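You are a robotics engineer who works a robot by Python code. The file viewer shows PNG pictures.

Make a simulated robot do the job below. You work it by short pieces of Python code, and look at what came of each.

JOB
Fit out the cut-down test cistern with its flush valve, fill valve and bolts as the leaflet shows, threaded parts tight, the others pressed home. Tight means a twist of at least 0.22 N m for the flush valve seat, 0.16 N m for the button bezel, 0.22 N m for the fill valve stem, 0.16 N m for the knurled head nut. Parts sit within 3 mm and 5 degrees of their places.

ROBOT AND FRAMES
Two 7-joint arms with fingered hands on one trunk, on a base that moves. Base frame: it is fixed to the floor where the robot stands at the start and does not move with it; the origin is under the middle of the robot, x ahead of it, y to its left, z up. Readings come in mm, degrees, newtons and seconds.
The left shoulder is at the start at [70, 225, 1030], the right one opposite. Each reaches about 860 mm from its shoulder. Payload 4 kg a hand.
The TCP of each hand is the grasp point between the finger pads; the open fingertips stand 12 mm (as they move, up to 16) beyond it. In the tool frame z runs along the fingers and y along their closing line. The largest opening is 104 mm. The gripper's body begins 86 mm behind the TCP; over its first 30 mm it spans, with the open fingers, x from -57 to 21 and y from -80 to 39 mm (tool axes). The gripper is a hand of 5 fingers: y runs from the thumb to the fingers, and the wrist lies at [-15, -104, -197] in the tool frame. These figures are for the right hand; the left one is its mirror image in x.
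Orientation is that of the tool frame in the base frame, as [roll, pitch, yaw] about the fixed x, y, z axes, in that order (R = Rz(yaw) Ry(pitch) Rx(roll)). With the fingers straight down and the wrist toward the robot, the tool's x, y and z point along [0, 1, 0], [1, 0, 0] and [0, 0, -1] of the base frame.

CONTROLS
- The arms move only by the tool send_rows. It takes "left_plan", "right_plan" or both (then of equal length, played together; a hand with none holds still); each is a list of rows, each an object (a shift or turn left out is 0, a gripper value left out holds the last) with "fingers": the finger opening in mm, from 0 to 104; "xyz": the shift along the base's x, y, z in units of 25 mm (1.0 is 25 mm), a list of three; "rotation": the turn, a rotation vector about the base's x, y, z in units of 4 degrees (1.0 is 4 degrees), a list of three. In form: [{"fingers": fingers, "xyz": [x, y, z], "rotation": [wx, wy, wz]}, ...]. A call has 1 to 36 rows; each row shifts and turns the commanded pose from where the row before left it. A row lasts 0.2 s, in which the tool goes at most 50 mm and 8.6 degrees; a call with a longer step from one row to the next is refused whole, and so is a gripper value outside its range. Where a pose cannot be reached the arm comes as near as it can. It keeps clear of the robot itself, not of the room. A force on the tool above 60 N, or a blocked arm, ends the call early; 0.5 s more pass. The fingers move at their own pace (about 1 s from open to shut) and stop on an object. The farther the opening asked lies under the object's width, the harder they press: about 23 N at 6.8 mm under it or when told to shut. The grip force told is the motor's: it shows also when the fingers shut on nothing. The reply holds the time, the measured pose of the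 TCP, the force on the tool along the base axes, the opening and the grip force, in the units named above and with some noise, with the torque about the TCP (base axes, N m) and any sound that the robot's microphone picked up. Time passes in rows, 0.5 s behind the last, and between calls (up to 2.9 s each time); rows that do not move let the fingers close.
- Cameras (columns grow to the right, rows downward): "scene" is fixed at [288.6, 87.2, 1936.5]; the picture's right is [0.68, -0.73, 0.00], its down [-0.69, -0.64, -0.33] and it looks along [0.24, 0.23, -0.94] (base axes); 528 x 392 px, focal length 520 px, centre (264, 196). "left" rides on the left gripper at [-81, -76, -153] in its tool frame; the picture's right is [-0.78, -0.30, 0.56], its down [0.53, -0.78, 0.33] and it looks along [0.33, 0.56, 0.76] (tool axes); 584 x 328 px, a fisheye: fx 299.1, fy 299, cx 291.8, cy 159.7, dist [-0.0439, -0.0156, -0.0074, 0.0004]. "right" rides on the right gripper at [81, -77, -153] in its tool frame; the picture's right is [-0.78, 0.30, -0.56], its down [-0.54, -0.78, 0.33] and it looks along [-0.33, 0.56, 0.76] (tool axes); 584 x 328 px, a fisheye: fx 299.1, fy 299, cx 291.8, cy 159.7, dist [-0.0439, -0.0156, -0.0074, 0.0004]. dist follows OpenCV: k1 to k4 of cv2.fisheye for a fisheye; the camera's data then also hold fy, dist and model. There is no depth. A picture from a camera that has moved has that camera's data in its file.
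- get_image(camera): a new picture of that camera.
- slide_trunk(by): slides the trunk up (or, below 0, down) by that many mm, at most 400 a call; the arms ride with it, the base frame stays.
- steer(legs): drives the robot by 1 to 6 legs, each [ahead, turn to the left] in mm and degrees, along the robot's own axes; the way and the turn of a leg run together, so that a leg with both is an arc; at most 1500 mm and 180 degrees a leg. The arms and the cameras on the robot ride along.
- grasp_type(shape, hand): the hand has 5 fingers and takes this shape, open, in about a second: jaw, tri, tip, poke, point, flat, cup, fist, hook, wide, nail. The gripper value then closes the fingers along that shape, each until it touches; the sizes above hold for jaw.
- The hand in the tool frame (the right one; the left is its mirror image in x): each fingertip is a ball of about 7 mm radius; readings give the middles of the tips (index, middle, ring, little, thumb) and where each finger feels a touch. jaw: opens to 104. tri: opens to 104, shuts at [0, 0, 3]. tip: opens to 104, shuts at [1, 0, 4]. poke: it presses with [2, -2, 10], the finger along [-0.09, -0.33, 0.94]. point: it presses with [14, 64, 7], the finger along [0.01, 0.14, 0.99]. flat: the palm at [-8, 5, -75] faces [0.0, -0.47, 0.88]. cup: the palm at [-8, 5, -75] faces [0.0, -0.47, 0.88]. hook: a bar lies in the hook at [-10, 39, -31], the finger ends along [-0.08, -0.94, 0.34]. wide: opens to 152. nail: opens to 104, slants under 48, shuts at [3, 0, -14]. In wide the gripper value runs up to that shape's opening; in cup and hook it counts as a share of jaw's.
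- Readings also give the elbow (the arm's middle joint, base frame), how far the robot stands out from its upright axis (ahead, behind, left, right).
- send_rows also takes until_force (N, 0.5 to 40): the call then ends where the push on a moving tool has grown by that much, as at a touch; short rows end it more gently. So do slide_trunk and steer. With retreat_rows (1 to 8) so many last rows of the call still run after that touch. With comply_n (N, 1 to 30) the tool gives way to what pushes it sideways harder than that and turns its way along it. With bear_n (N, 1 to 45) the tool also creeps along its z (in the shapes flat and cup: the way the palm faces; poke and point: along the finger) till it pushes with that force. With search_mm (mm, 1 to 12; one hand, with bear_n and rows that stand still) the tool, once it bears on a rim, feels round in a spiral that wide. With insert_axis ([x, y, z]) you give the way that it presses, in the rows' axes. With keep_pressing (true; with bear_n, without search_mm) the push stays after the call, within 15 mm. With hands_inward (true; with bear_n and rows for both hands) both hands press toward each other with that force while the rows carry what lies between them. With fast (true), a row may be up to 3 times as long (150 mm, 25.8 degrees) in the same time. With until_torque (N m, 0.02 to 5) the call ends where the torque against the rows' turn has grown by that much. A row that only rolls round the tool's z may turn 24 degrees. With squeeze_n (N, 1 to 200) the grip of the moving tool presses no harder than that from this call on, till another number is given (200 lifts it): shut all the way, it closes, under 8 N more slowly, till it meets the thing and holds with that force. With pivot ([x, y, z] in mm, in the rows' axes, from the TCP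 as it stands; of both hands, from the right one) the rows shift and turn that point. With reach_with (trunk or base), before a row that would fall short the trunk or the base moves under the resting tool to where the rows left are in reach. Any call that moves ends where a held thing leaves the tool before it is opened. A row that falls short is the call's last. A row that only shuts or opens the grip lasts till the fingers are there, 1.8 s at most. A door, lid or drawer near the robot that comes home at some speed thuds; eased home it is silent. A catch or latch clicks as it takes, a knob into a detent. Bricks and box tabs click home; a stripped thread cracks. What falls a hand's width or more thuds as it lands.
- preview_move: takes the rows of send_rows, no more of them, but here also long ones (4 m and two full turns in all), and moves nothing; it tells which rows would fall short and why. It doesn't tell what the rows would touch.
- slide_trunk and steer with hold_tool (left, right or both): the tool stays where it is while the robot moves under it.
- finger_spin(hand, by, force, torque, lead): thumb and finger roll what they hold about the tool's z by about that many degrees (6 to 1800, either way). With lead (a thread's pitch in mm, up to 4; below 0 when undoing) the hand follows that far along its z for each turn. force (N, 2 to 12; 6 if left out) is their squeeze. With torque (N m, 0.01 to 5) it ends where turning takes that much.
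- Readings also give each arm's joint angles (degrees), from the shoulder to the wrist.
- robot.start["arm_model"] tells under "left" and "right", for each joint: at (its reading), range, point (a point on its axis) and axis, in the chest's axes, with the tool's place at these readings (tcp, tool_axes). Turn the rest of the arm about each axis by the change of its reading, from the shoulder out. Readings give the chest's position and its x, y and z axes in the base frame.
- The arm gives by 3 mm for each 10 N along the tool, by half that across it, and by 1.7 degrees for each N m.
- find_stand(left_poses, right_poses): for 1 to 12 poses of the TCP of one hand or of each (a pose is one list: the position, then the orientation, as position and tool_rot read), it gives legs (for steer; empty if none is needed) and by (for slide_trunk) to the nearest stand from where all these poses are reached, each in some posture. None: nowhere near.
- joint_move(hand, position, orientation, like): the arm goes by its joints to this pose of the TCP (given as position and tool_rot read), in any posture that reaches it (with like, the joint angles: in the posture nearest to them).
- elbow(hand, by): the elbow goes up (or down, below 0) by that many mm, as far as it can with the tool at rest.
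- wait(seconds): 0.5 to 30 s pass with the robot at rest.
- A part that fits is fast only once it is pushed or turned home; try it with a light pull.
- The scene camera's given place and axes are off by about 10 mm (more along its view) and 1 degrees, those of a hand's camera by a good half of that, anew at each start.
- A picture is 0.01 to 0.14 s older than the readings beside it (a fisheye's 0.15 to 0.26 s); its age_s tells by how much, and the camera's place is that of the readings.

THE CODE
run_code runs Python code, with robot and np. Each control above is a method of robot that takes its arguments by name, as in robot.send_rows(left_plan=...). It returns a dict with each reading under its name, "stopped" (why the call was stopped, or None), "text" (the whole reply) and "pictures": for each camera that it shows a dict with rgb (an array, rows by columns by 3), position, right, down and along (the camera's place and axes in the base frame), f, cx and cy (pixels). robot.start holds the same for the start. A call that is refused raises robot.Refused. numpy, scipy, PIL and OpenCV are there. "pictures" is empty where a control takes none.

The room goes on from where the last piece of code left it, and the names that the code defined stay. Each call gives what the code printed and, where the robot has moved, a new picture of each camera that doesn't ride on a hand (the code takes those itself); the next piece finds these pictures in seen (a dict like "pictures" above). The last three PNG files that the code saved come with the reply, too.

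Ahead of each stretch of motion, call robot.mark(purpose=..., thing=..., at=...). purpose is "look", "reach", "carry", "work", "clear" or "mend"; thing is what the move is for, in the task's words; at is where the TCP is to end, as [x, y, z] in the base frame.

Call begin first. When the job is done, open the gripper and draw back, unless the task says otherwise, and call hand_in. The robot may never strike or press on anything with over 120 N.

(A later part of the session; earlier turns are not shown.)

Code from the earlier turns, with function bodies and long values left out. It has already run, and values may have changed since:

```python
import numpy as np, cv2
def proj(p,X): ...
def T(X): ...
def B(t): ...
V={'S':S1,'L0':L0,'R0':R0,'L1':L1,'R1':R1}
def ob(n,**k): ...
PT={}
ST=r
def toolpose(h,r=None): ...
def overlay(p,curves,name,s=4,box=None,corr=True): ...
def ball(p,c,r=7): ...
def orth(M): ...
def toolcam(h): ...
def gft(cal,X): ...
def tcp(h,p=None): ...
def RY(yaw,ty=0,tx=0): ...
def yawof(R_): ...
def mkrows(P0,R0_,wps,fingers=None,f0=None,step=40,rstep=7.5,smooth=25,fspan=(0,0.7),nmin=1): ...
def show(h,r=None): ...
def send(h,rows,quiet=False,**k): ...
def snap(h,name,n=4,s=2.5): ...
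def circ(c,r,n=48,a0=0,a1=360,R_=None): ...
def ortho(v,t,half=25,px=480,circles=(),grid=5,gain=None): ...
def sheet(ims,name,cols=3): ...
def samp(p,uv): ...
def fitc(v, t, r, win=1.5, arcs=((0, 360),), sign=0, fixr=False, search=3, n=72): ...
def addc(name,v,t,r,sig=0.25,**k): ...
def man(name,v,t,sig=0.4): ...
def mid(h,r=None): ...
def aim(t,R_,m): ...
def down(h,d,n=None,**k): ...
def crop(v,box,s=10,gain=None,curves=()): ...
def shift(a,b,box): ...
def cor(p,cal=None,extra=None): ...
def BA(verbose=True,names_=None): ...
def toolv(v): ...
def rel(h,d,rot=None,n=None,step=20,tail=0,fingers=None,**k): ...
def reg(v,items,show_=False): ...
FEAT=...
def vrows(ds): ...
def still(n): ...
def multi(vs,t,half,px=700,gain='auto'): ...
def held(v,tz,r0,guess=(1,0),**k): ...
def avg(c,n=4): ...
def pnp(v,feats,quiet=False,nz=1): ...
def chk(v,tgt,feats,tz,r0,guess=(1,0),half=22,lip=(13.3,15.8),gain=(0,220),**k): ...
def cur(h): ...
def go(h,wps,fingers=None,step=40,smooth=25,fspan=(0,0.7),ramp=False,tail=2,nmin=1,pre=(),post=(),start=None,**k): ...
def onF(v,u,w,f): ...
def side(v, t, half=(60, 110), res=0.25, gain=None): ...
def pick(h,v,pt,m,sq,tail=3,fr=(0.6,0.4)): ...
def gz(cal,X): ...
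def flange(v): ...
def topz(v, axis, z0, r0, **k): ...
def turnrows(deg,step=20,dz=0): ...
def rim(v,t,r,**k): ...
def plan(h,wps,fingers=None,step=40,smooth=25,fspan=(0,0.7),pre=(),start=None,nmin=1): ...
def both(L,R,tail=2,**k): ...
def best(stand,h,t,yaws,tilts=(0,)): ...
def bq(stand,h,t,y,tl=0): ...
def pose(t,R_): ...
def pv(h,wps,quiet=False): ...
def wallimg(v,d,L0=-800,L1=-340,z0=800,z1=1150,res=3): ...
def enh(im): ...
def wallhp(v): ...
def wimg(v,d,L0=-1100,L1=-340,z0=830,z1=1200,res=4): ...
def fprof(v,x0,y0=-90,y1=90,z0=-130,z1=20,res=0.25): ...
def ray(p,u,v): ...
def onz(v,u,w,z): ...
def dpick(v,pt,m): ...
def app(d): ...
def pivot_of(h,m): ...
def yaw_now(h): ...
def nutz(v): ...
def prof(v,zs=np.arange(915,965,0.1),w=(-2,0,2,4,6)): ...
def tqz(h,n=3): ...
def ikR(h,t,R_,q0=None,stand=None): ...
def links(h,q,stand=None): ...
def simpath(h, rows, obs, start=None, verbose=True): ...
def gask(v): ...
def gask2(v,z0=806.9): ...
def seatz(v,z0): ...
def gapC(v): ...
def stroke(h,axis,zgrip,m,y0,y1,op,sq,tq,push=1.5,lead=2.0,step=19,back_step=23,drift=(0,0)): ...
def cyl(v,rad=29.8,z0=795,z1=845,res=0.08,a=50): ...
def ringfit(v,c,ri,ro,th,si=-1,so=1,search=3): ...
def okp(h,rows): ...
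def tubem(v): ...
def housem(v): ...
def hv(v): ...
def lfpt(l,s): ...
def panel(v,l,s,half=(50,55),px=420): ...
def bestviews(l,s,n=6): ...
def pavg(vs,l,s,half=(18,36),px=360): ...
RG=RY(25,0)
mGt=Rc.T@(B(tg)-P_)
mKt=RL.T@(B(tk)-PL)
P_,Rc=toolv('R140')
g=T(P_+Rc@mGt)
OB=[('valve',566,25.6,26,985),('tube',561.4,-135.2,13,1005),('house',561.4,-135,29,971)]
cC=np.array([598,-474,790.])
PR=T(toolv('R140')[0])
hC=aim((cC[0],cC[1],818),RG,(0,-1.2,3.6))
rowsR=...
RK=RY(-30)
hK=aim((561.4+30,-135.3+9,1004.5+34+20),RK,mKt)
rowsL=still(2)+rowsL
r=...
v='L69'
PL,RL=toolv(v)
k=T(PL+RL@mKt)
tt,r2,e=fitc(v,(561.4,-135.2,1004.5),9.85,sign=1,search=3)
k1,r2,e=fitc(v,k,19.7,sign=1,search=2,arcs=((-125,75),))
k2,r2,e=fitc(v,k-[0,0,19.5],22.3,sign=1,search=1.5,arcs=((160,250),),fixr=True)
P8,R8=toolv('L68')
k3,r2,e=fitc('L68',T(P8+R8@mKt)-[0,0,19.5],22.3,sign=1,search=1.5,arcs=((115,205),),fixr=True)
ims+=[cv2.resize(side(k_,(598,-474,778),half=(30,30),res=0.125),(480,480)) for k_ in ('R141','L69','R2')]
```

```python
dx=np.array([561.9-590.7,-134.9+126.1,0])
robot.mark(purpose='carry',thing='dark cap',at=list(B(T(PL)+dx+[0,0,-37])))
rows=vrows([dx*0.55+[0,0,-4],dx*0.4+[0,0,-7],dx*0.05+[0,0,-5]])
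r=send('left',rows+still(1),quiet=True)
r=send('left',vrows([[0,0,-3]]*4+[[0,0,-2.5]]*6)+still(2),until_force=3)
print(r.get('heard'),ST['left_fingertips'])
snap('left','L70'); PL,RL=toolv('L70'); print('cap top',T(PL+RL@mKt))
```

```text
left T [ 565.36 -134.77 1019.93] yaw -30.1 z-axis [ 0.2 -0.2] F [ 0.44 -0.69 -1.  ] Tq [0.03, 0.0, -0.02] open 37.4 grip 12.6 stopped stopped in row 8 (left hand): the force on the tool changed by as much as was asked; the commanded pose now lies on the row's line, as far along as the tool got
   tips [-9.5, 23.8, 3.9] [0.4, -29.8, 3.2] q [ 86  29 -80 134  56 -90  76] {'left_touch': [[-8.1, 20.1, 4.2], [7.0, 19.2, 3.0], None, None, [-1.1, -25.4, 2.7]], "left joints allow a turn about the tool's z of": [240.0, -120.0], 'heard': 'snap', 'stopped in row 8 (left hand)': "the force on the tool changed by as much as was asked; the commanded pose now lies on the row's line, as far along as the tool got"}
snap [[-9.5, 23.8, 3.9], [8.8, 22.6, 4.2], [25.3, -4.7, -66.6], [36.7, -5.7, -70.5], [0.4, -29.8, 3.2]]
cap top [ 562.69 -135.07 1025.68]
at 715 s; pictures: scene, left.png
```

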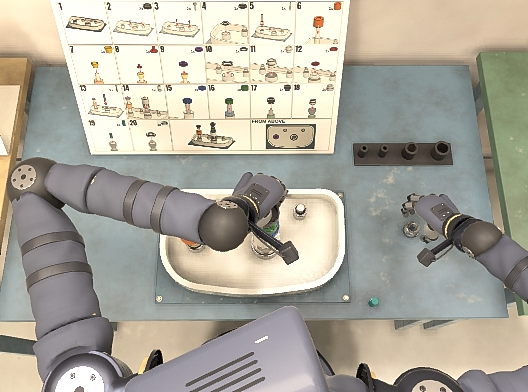

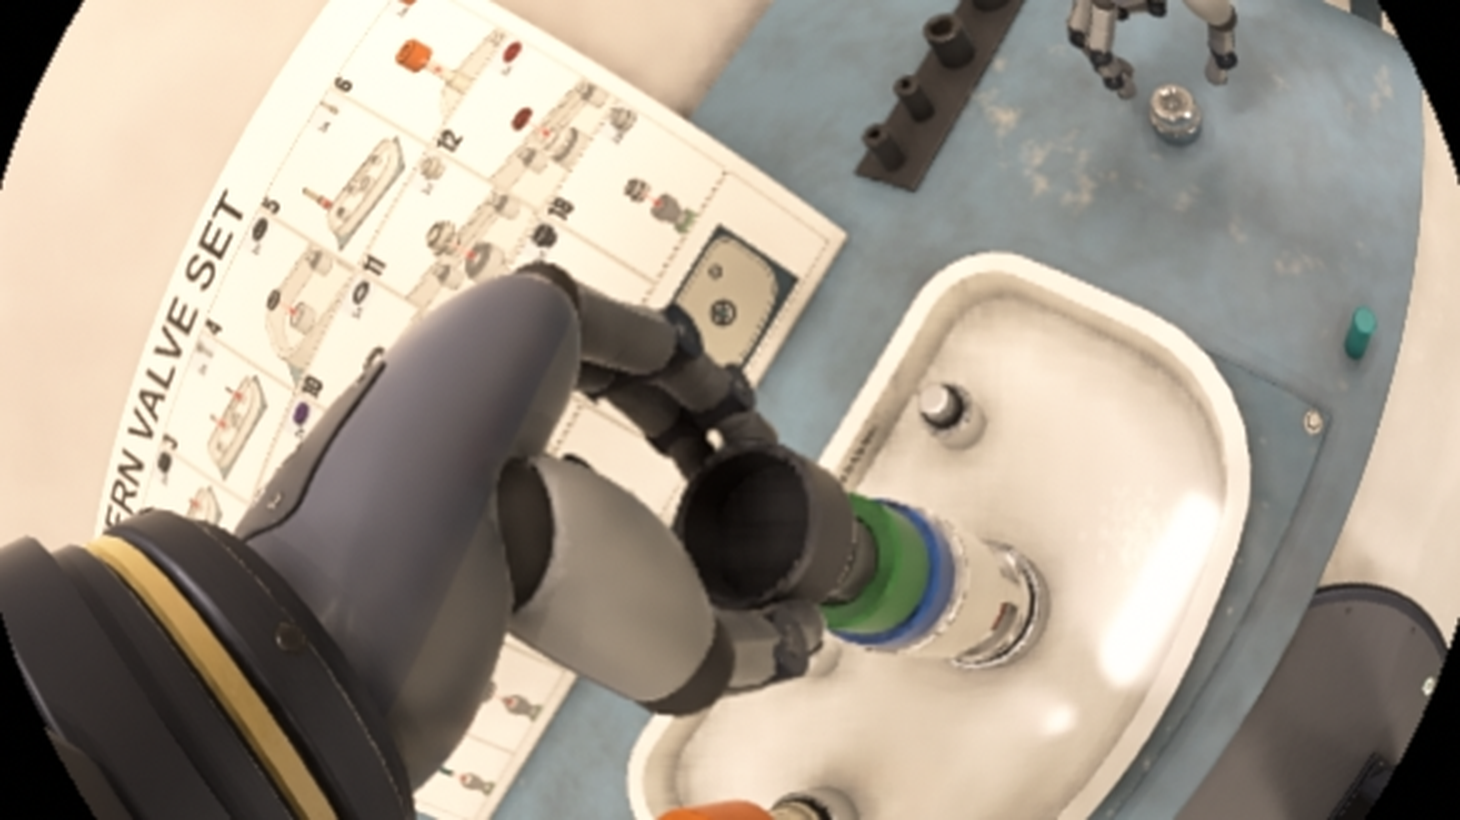

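```python
robot.mark(purpose='work',thing='dark cap',at=list(B(T(PL)+[0,0,-2])))
r=send('left',still(10),bear_n=11,insert_axis=[0,0,-1])
print(r.get('heard'),ST['left_fingertips'])
snap('left','L71'); PL,RL=toolv('L71'); print('cap top',T(PL+RL@mKt))
if not r['stopped']:
    r=send('left',vrows([[0,0,1.5]]*5)+still(2),until_force=15)
    snap('left','L72'); PL,RL=toolv('L72'); print('cap top',T(PL+RL@mKt))
sheet([side(k,(561.6,-135,915),half=(45,130),res=0.3) for k in ('L69','L70','L71','L72')],'a.png',4)
```

```text
left T [ 565.1  -135.27 1018.17] yaw -30.1 z-axis [ 0.2 -0.3] F [-0.21 -0.08 10.1 ] Tq [0.02, -0.04, 0.0] open 37.5 grip 11.9 stopped None
   tips [-9.5, 23.8, 3.9] [0.4, -29.8, 3.2] q [ 85  29 -80 134  56 -89  76] {'left_mean force': [-0.2, -0.49, 9.53], 'left_touch': [[-8.8, 19.2, 3.7], [7.4, 18.0, 3.7], None, None, [-0.6, -25.3, 2.8]], 'right_mean force': [-0.2, 0.06, -0.01], "left joints allow a turn about the tool's z of": [240.0, -120.0]}
None [[-9.5, 23.8, 3.9], [8.1, 22.1, 4.7], [25.3, -4.7, -66.6], [36.7, -5.7, -70.5], [0.4, -29.8, 3.2]]
cap top [ 562.42 -135.55 1023.92]
left T [ 565.9  -134.49 1020.91] yaw -30.1 z-axis [0.  0.1] F [ 0.55  0.72 -0.8 ] Tq [-0.02, -0.02, 0.01] open 35.7 grip 11.9 stopped None
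   tips [-9.9, 23.7, 4.7] [0.4, -29.8, 3.2] q [ 86  29 -80 134  56 -90  76] {'left_mean force': [0.31, 0.02, -0.56], 'left_touch': [[-9.0, 20.0, 4.3], [7.1, 19.2, 4.1], None, None, [-0.8, -25.3, 2.3]], 'right_mean force': [-0.1, -0.13, -0.05], "left joints allow a turn about the tool's z of": [240.0, -120.0]}
cap top [ 563.25 -134.81 1026.67]
at 719 s; pictures: scene, left.png, a.png
```

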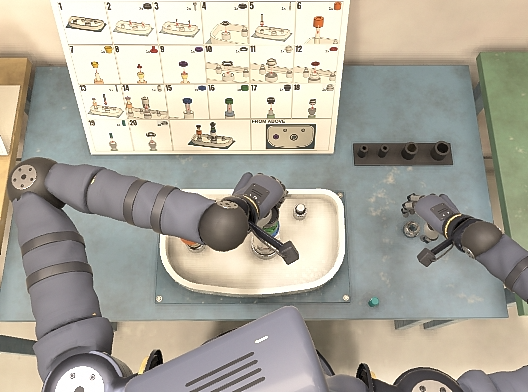

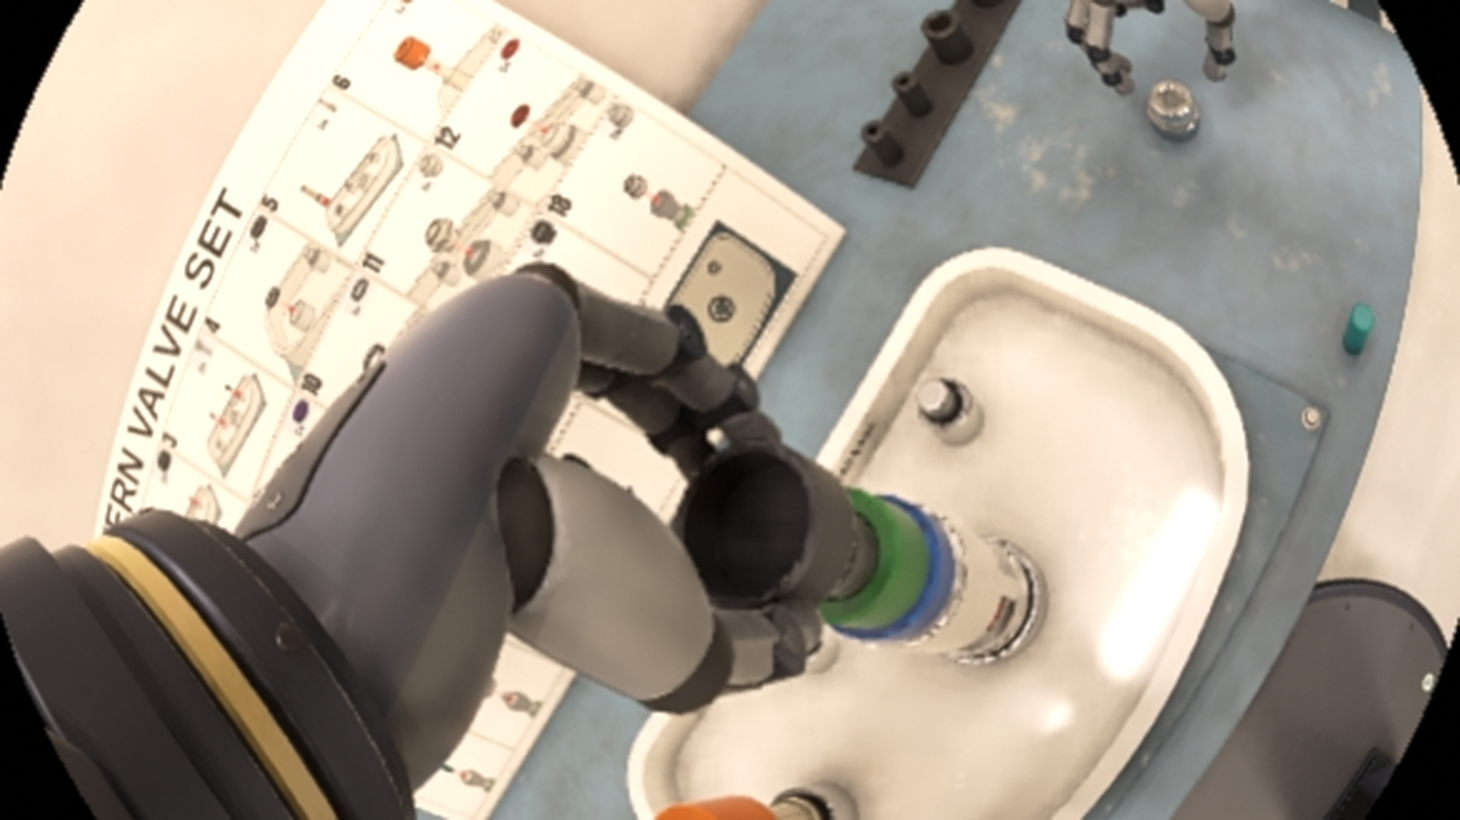

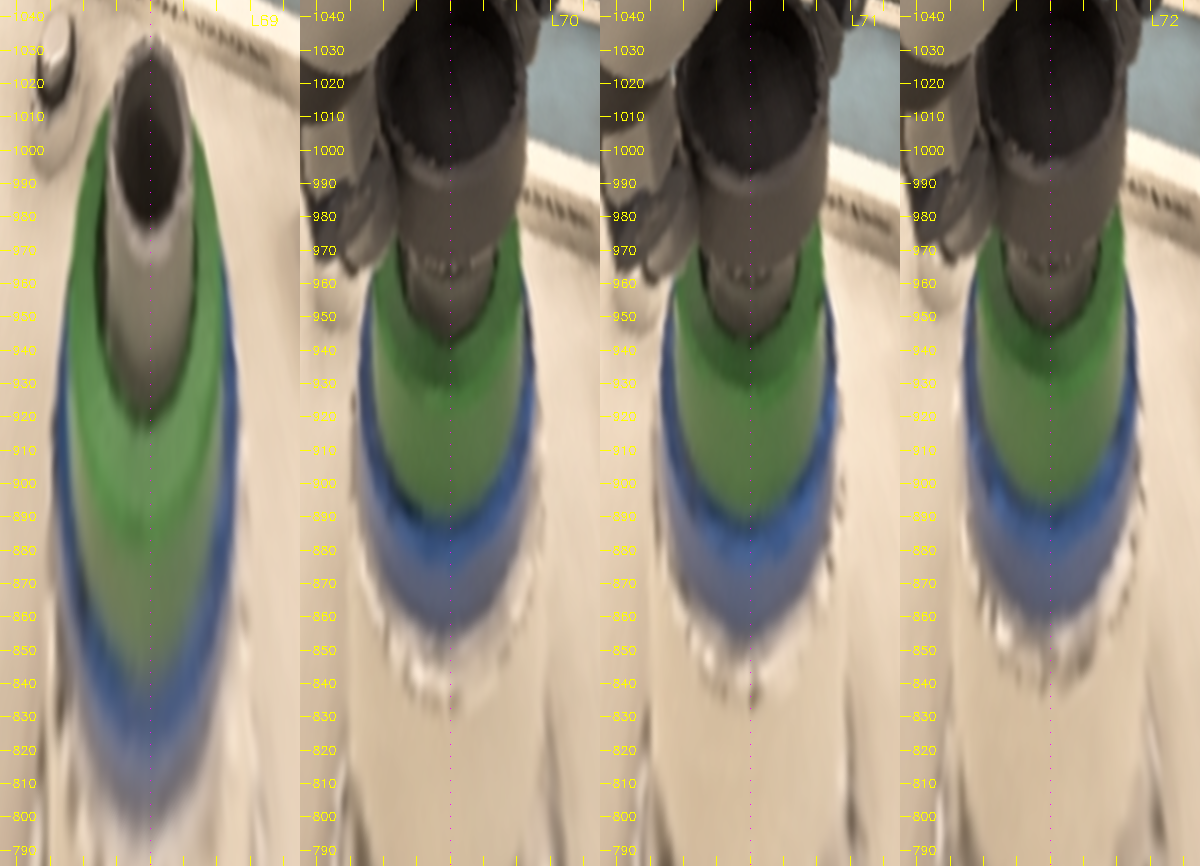

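```python
def zoomat(v,X,half=22,s=10,gain=None):
    uv=proj(cor(V[v]),B(np.array(X,float))[None])[0]; u,w=int(uv[0]),int(uv[1]); return crop(v,(u-half,w-half,u+half,w+half),s,gain)
X=(561.5-27,-135-8,835)
sheet([zoomat(k,X) for k in ('L70','L71','L72')]+[zoomat(k,(561.5-12,-135-4,985),gain=(0,150)) for k in ('L70','L71','L72')],'a.png',3)
```

```text
at 719 s; pictures: a.png
```

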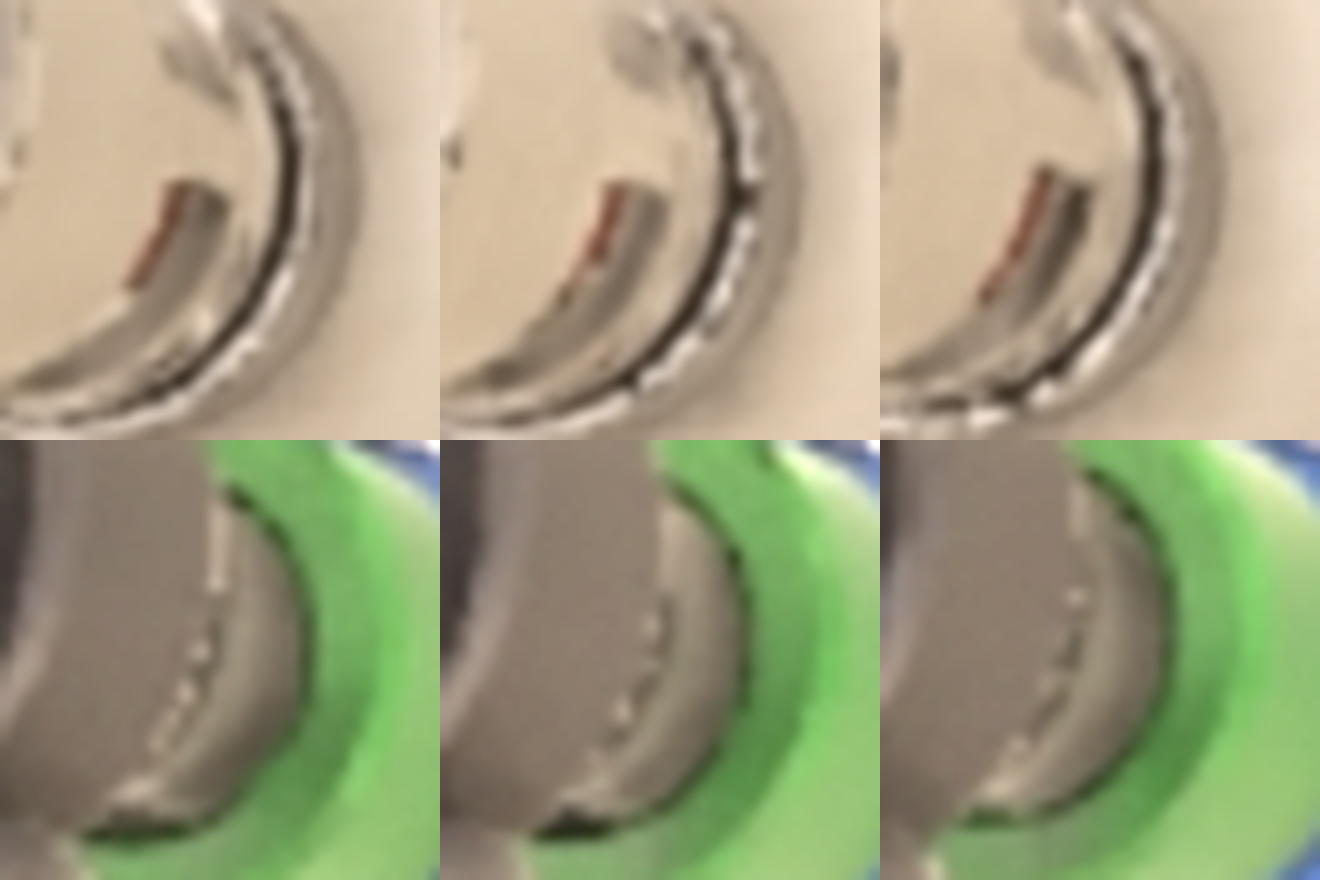

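```python
v='R141'
for z in (788,790,792):
    print(z,fitc(v,(599,-476,z),15.3,search=3,sign=-1,arcs=((-110,60),)), fitc(v,(599,-476,z),9.2,search=3,sign=1)[:2], fitc('L70',(599,-476,z),15.3,search=3,sign=-1,arcs=((170,370),))[:2], fitc('L72',(599,-476,z),15.3,search=3,sign=-1,arcs=((170,370),))[:2])
print(fitc(v,(599,-476,759.5),18.5,search=3,sign=1,arcs=((95,235),)))
c=np.array([599.3,-476.2,790])
sheet([ortho(v,c,half=35,px=700,circles=[(*c,15.3),(*c,9),(c[0],c[1],759.5,18.5),(c[0],c[1],775,18.5)]),ortho(v,c,half=35,px=700,gain='auto')],'a.png',2)
```

```text
788 (array([ 600.19, -476.71,  788.  ]), np.float64(15.588177652305742), 0.33156037013319745) (array([ 601.59, -477.13,  788.  ]), np.float64(9.850855550009326)) (array([ 600.55, -476.04,  788.  ]), np.float64(14.855768607793927)) (array([ 601.73, -476.29,  788.  ]), np.float64(15.2034150335779))
790 (array([ 599.08, -476.29,  790.  ]), np.float64(15.360821768687263), 0.32232584965256617) (array([ 600.4 , -476.67,  790.  ]), np.float64(9.73646482932096)) (array([ 599.82, -474.48,  790.  ]), np.float64(14.763652705420101)) (array([ 600.97, -474.68,  790.  ]), np.float64(15.138110425308454))
792 (array([ 597.83, -475.82,  792.  ]), np.float64(15.221715467728922), 0.38882536306874743) (array([ 599.21, -476.21,  792.  ]), np.float64(9.618653002907967)) (array([ 599.09, -472.87,  792.  ]), np.float64(14.708811687826731)) (array([ 600.24, -473.12,  792.  ]), np.float64(15.03301554638749))
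(array([ 602.01, -477.92,  759.5 ]), np.float64(19.02336581359713), 0.11360641464946776)
at 719 s; pictures: a.png
```

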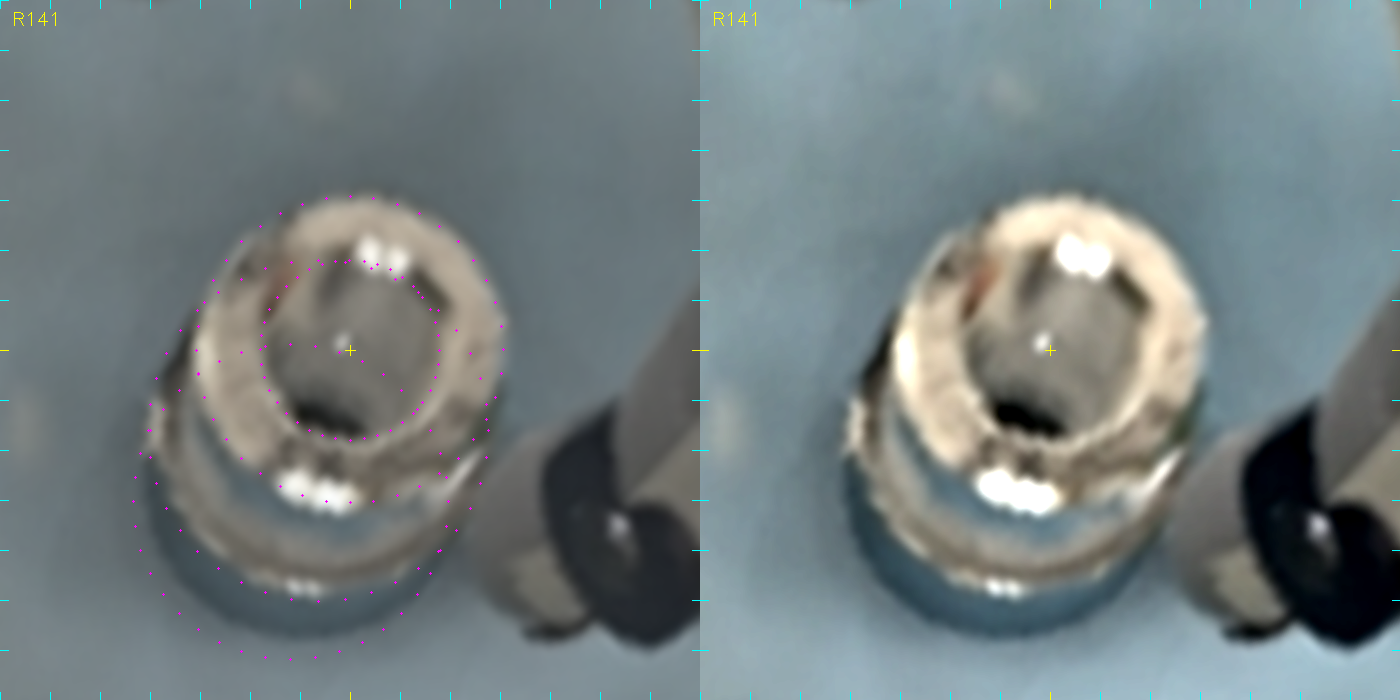

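```python
cC=np.array([600.8,-476.9,787.8])
robot.mark(purpose='work',thing='dark cap',at=list(B(T(PL)+[0,0,-2.5])))
r=send('left',still(5),bear_n=4,insert_axis=[0,0,-1])
snap('left','L73',s=0)
PL=T(toolv('L73')[0])
OB=[('valve',566,25.6,26,985),('cap',561.8,-135.1,23,1025),('house',561.4,-135,29,971)]
cZ=np.array([667.6,199.7,770.])
RZ=RY(-30)
hZ=aim((cZ[0],cZ[1],800),RZ,(0,-1.2,3.6))
rowsL=plan('left',[(PL+[0,0,30],RZ),((640,-70,1065),RZ),((680,60,1010),RZ),((672,180,880),RZ),(hZ+[0,0,15],RZ),(hZ,RZ)],step=38,smooth=40,pre=[{'fingers':60},{'xyz':[0,0,0.1]}])
rowsL[-5]['fingers']=72
simpath('left',rowsL,OB)
dR=dpick('R141',(cC[0],cC[1],783.0),(0,-0.6,4.0)); print(dR,len(rowsL))
rowsR=still(len(rowsL)-6)+vrows([dR*0.45,dR*0.4,dR*0.15])+still(1)+[{'fingers':0}]
if okp('left',rowsL) and okp('right',rowsR):
    robot.mark(purpose='reach',thing='button body (right hand); the left hand heads for the bezel',at=list(B(T(toolv('R141')[0])+dR)))
    r=both(rowsL,rowsR,squeeze_n=12)
    snap('right','R142'); snap('left','L74'); print(ST['right_fingertips'])
```

```text
left T [ 565.47 -134.89 1020.99] yaw -30.0 z-axis [0. 0.] F [-1.22  0.46  3.7 ] Tq [-0.0, 0.01, 0.01] open 35.8 grip 11.5 stopped None
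   tips [-9.6, 23.9, 4.1] [0.4, -29.8, 3.2] q [ 85  29 -80 133  56 -90  76] {'left_mean force': [-0.48, -0.09, 3.28], 'left_touch': [[-7.4, 19.9, 4.2], [7.6, 18.3, 3.9], None, None, [-1.4, -25.3, 1.6]], 'right_mean force': [0.11, -0.07, -0.13], "left joints allow a turn about the tool's z of": [240.0, -120.0]}
{('cap', 'palm'): 40, ('cap', 'thenar'): 41, ('ik', 'err'): 0}
[  1.97  -2.57 -31.64] 17
left ok end mid tips [665.53 200.56 799.5 ]
right ok end mid tips [ 600.8  -476.97  785.  ]
left T [668.79 199.31 804.94] yaw -30.1 z-axis [-0.1  0.1] F [-0.33  1.55 -0.7 ] Tq [0.02, -0.01, 0.03] open 73.7 grip 0.0 stopped None
   tips [-8.3, 43.3, 4.1] [-0.3, -44.2, 2.6] q [ 52  76 -82 106  63 -29  14] {'left_mean force': [0.31, 0.01, -0.03], 'right_mean force': [0.31, -0.13, 0.16], 'right_touch': [[7.4, 13.2, 3.3], [-5.8, 13.3, 4.2], None, None, [0.6, -17.3, 2.4]], "left joints allow a turn about the tool's z of": [0.0, -160.0], "right joints allow a turn about the tool's z of": [0.0, 0.0]}
right T [ 600.48 -475.7   788.29] yaw 24.9 z-axis [-0.1  0. ] F [0.28 0.15 1.  ] Tq [-0.01, 0.01, -0.03] open 24.5 grip 11.8 stopped None
   tips [9.2, 18.9, 4.1] [0.4, -23.4, 3.0] q [  65   77 -101  109   57  -23   20] {'left_mean force': [0.31, 0.01, -0.03], 'right_mean force': [0.31, -0.13, 0.16], 'right_touch': [[7.4, 13.2, 3.3], [-5.8, 13.3, 4.2], None, None, [0.6, -17.3, 2.4]], "left joints allow a turn about the tool's z of": [0.0, -160.0], "right joints allow a turn about the tool's z of": [0.0, 0.0]}
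[[9.2, 18.9, 4.1], [-8.4, 17.3, 3.6], [-25.1, -7.9, -54.4], [-36.1, -8.4, -62.1], [0.4, -23.4, 3.0]]
at 726 s; pictures: scene, right.png, left.png
```

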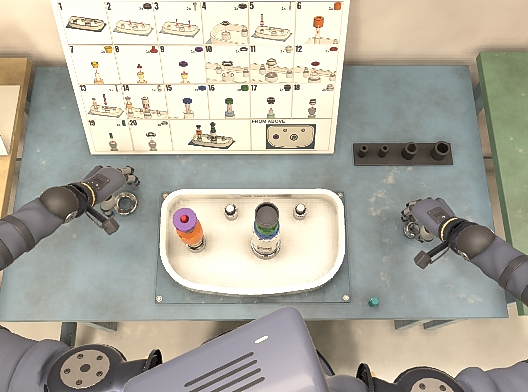

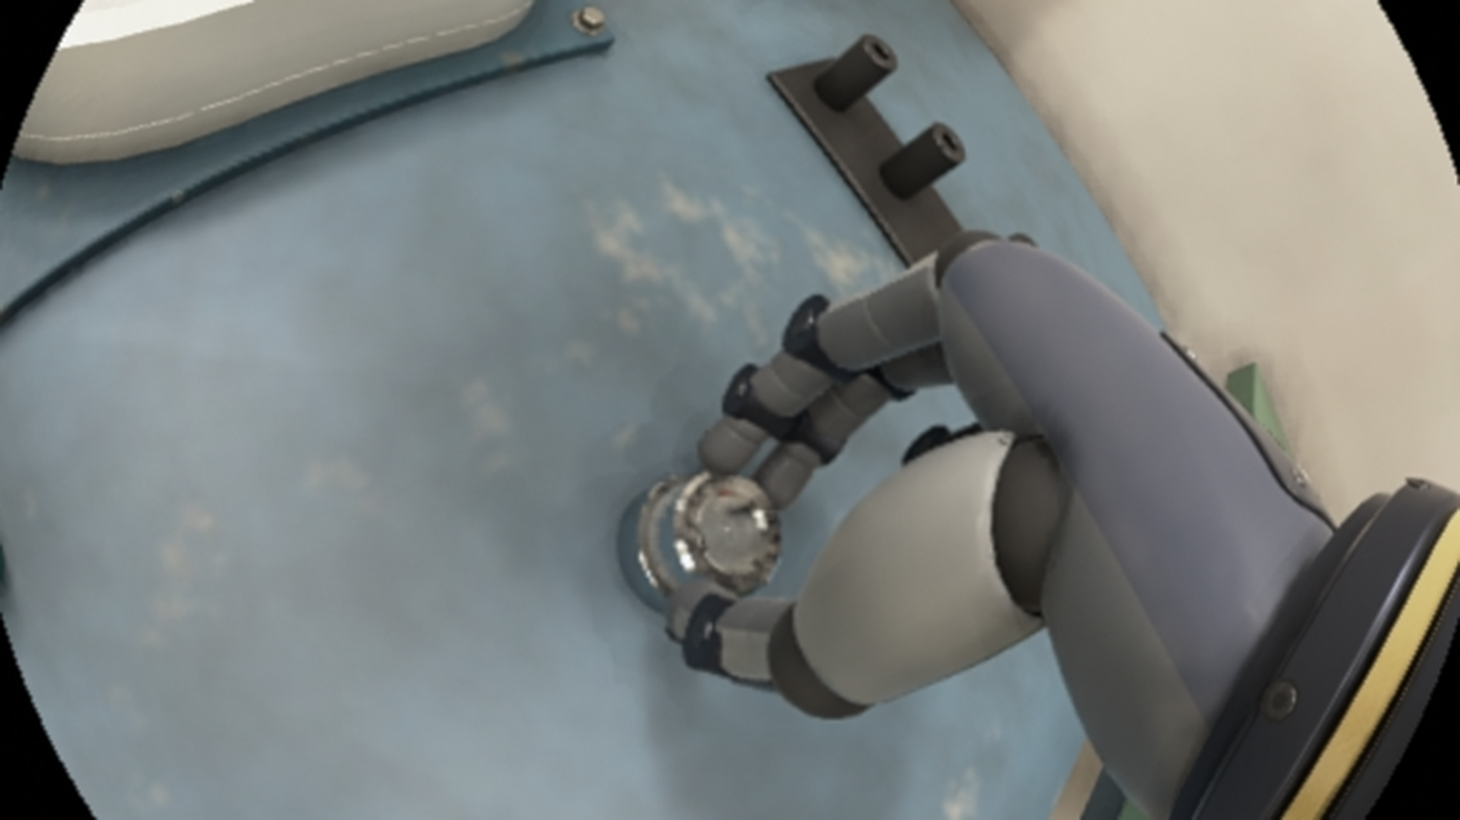

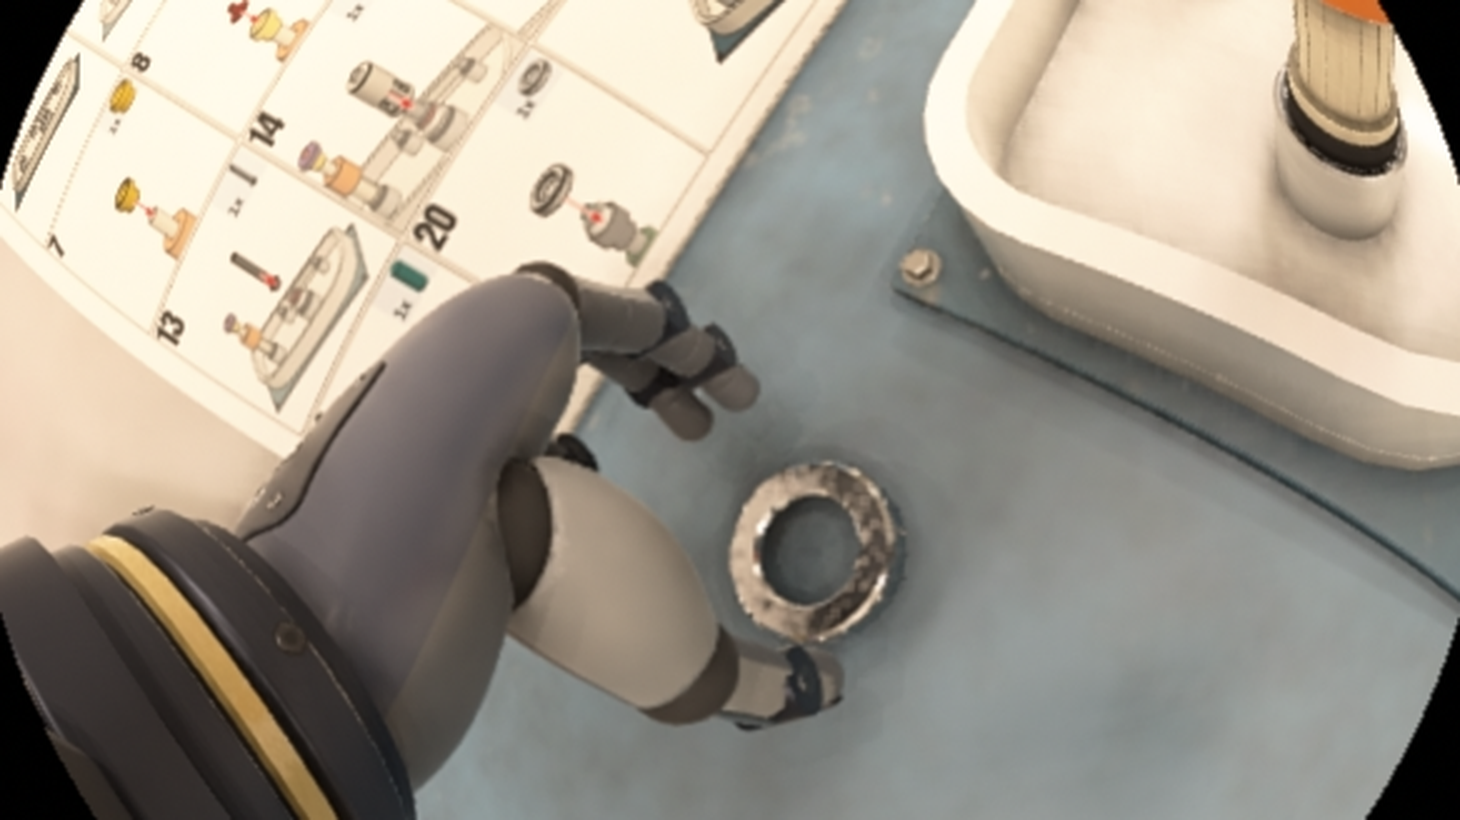

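```python
v='R142'; P_,Rc=toolv(v)
c1,r2,e=fitc(v,(599,-476.5,787.8),15.5,search=3,sign=-1,arcs=((-110,-20),(50,100))); print(c1,r2,e)
c2,r2,e=fitc(v,(599,-476.5,761.5),19.0,search=3,sign=1,arcs=((100,190),),fixr=True); print(c2,r2,e)
print(Rc.T@(B(c1)-P_),Rc.T@(B(c2)-P_))
robot.mark(purpose='carry',thing='button body',at=list(B(np.array([561.8,-135.1,1060]))))
r=send('right',vrows([[0,0,5],[0,2,10],[0,6,15]])+still(2))
snap('right','R143'); print(ST['right_fingertips'])
sheet([crop(k,(235,175,335,265),7) for k in ('R142','R143')],'a.png',2)
```

```text
[ 596.46 -475.42  787.8 ] 14.979272065485754 0.19739301673840431
[ 598.59 -476.93  761.5 ] 19.0 0.16667579179949724
[ 1.95 -3.53  0.49] [-0.36 -2.21 26.79]
right T [ 599.82 -470.36  817.22] yaw 24.7 z-axis [-0.1  0. ] F [-0.14 -0.15  0.1 ] Tq [0.01, 0.01, 0.04] open 23.0 grip 12.0 stopped None
   tips [8.7, 17.7, 3.5] [-0.3, -21.2, 2.6] q [ 68  79 -99 113  60 -28  19] {'left_mean force': [-0.48, 0.16, -0.01], 'right_mean force': [-0.08, -0.22, -0.23], 'right_touch': [[5.2, 14.0, 3.5], [-7.4, 12.9, 4.6], None, None, [0.9, -16.0, 3.5]], "right joints allow a turn about the tool's z of": [150.0, 0.0]}
[[8.7, 17.7, 3.5], [-9.4, 17.3, 4.2], [-25.1, -6.6, -63.8], [-36.4, -7.4, -69.8], [-0.3, -21.2, 2.6]]
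at 727 s; pictures: scene, right.png, a.png
```

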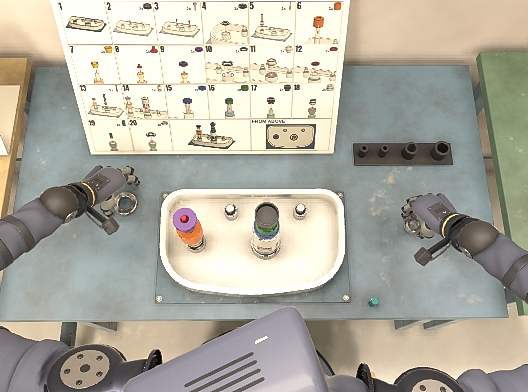

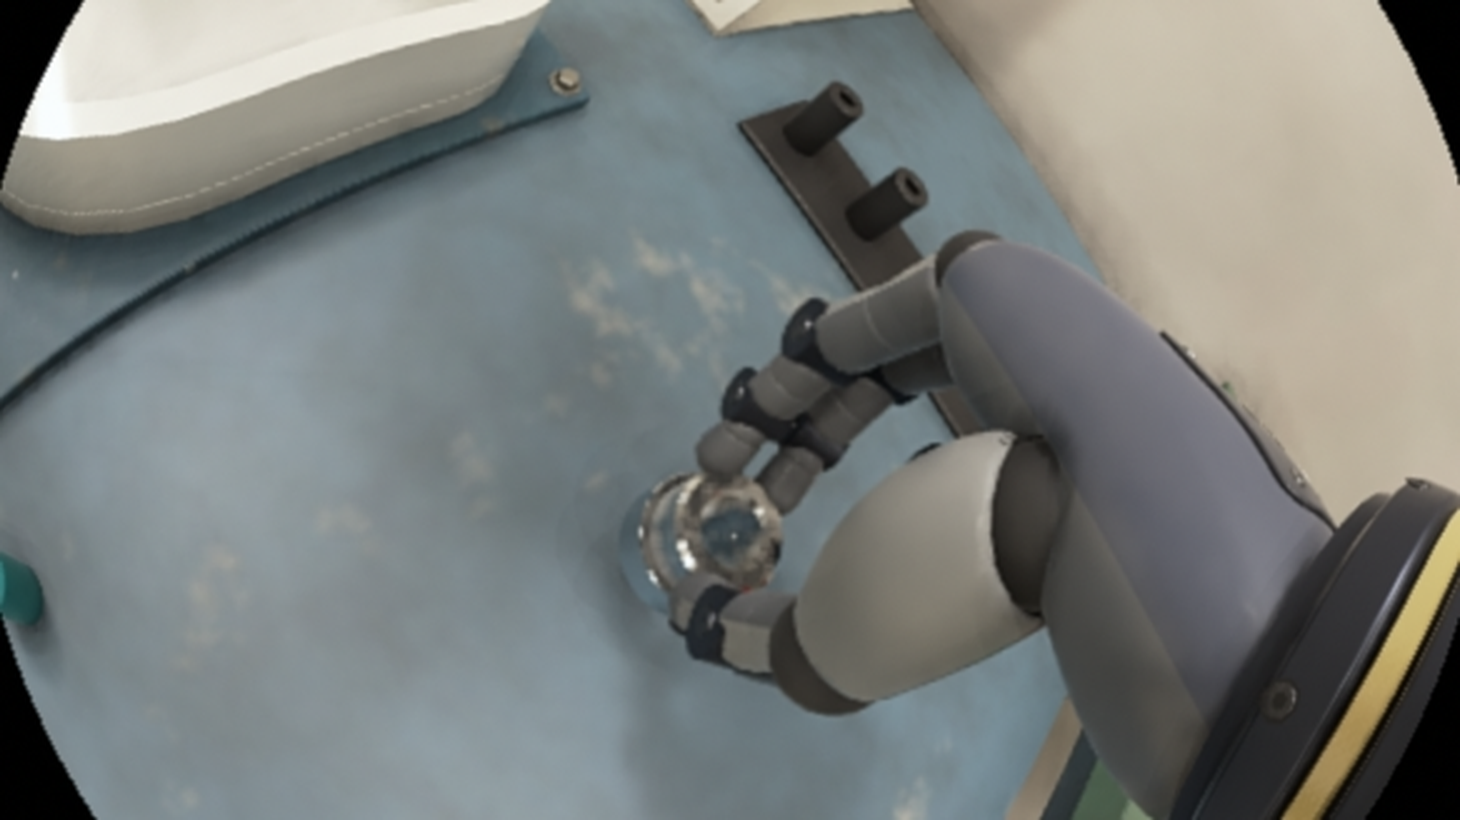

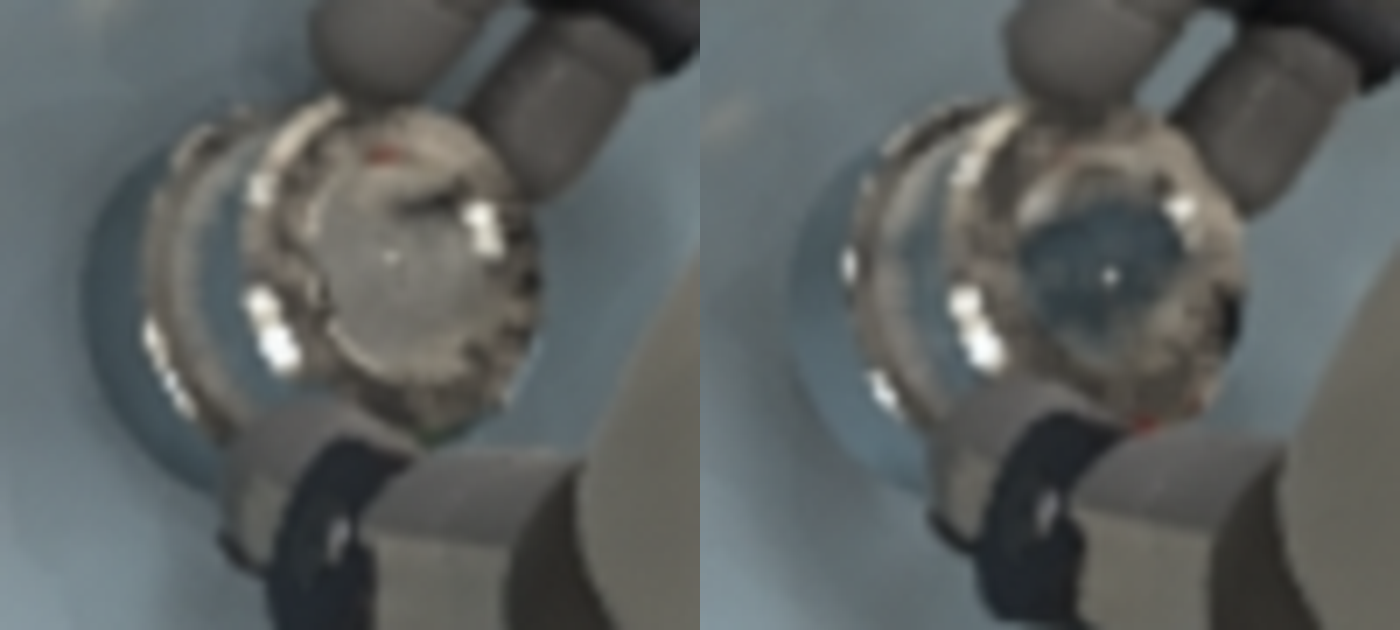

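```python
snap('right','R144',s=0)
def balls(v,tips,r=7.5):
    P_,Rc=toolv(v); q=cor(V[v]); out=[]
    for x in tips:
        X=P_+Rc@np.array(x); d=X-q['position']; d/=np.linalg.norm(d); a=np.cross(d,[0,0,1.]); a/=np.linalg.norm(a); b=np.cross(d,a)
        out.append(np.array([X+r*(a*np.cos(t)+b*np.sin(t)) for t in np.linspace(0,2*np.pi,40)]))
    return out
def tcirc(v,m,r,n=80):
    P_,Rc=toolv(v); return np.array([P_+Rc@(np.array(m)+[r*np.cos(t),r*np.sin(t),0]) for t in np.linspace(0,2*np.pi,n)])
ims=[]
for v in ('R142','R144'):
    tp=V[v]['tips']; ax=(-0.3,-1.2)
    ims.append(crop(v,(235,170,335,270),7,curves=balls(v,[tp[0],tp[1],tp[4]])+[tcirc(v,(*ax,1.5),15.4),tcirc(v,(*ax,15.5),19),tcirc(v,(*ax,27.5),19)]))
sheet(ims,'a.png',2)
P_,Rc=toolv('R142'); print(T(P_), T(toolv('R141')[0])+dR)
```

```text
[ 600.48 -475.7   788.29] [ 601.36 -476.65  787.  ]
at 727 s; pictures: a.png
```

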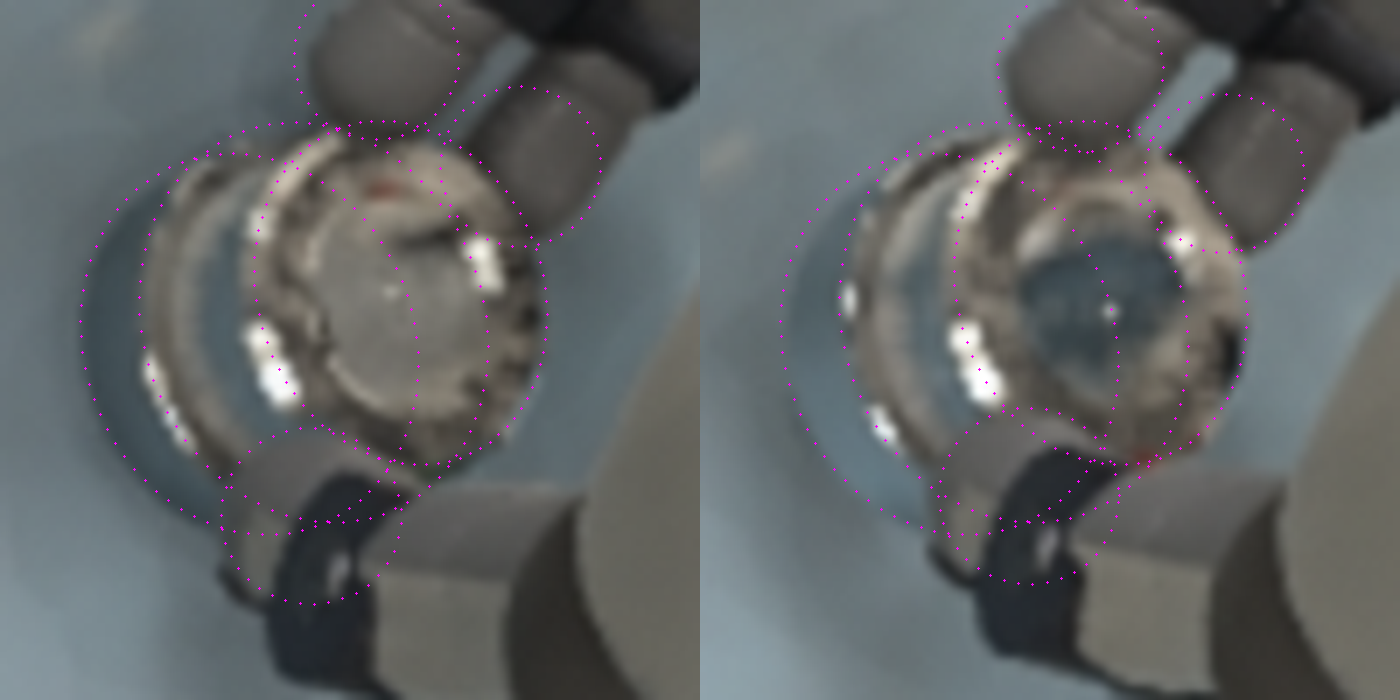

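```python
mC=np.array([-0.3,-1.5,29.5])
P_,Rc=toolv('R144')
tC=aim((561.8+32,-135.1-16,1024.5+16),RG,mC)
rows=plan('right',[((600,-430,900),RG),((602,-250,1060),RG),(tC,RG)],step=30,smooth=70)
print(len(rows)); simpath('right',rows,OB)
if okp('right',rows):
    r=send('right',rows+still(2))
    print(ST['right_fingertips'])
    snap('right','R145')
```

```text
16
{('ik', 'err'): 0}
right ok end mid tips [ 594.84 -149.62 1066.5 ]
right T [ 594.3  -148.54 1069.69] yaw 25.2 z-axis [-0.1 -0.1] F [ 0.22 -0.35  0.  ] Tq [0.01, 0.02, -0.05] open 24.3 grip 11.9 stopped None
   tips [7.8, 16.5, 3.7] [-0.9, -22.2, 3.0] q [ 98  31 -82 126  68 -81  68] {'left_mean force': [-0.15, 0.06, -0.02], 'right_mean force': [0.06, 0.2, -0.07], 'right_touch': [[5.9, 13.0, 3.8], [-5.5, 12.7, 4.4], None, None, [-0.2, -16.4, 2.8]], "right joints allow a turn about the tool's z of": [140.0, -220.0]}
[[7.8, 16.5, 3.7], [-8.2, 16.9, 4.4], [-25.4, -2.9, -65.6], [-37.5, -5.9, -71.1], [-0.9, -22.2, 3.0]]
at 731 s; pictures: scene, right.png
```

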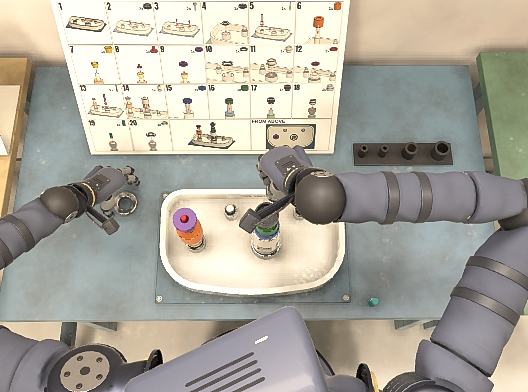

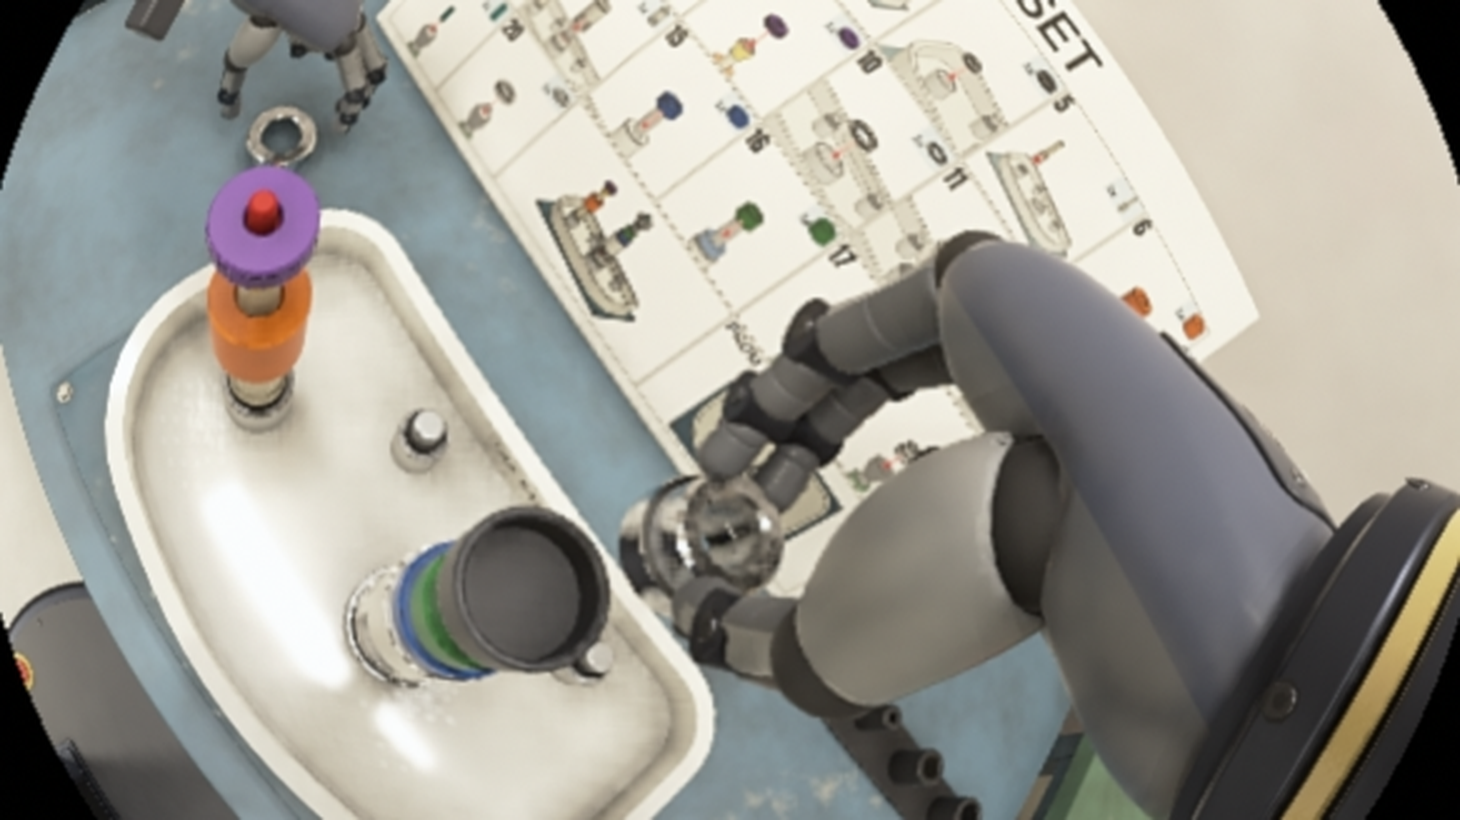

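```python
v='R145'; P_,Rc=toolv(v)
k1,r2,e=fitc(v,(561.8,-135.1,1024.5),22.4,search=3,sign=1,arcs=((-120,90),)); print('cup out',k1,r2,e)
k2,r2,e=fitc(v,(561.8,-135.1,1024.5),19.7,search=3,sign=1); print('cup in',k2,r2,e)
for nm in ('b2top',): print(nm,fitc(v,T(PT[nm]),FEAT[nm][0],**FEAT[nm][1]),T(PT[nm]))
b=T(P_+Rc@[-0.3,-1.5,27.5]); b1,r2,e=fitc(v,b,18.7,search=2,sign=1,arcs=((105,200),)); print('pred',b,'base',b1,r2,e); print(fitc(v,b,18.6,search=2,sign=1,arcs=((105,200),),fixr=True))
tp=V[v]['tips']; ax=(-0.3,-1.5)
im1=crop(v,(235,170,335,270),7,curves=[tcirc(v,(*ax,2),15.4),tcirc(v,(*ax,15.5),18.7),tcirc(v,(*ax,27.5),18.7)])
im2=ortho(v,k2,half=35,px=700,gain=(0,200),circles=[(*k2,19.7),(*k2,22.4),(k2[0],k2[1],1009.5,19.3)])
sheet([im1,im2],'a.png',2)
```

```text
cup out [ 558.48 -135.2  1024.5 ] 23.008452034321326 0.15159277853588785
cup in [ 560.3 -136.  1024.5] 21.229519185097473 0.34294508816701785
b2top (array([632.91, -53.82, 827.4 ]), np.float64(8.029203925829101), 0.4523155959145457) [635.5  -53.64 827.4 ]
pred [ 593.02 -149.49 1042.2 ] base [ 588.26 -148.87 1042.2 ] 13.960634522118587 0.32757039173387115
(array([ 592.93, -150.57, 1042.2 ]), 18.6, 0.29370830297929623)
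at 731 s; pictures: a.png
```

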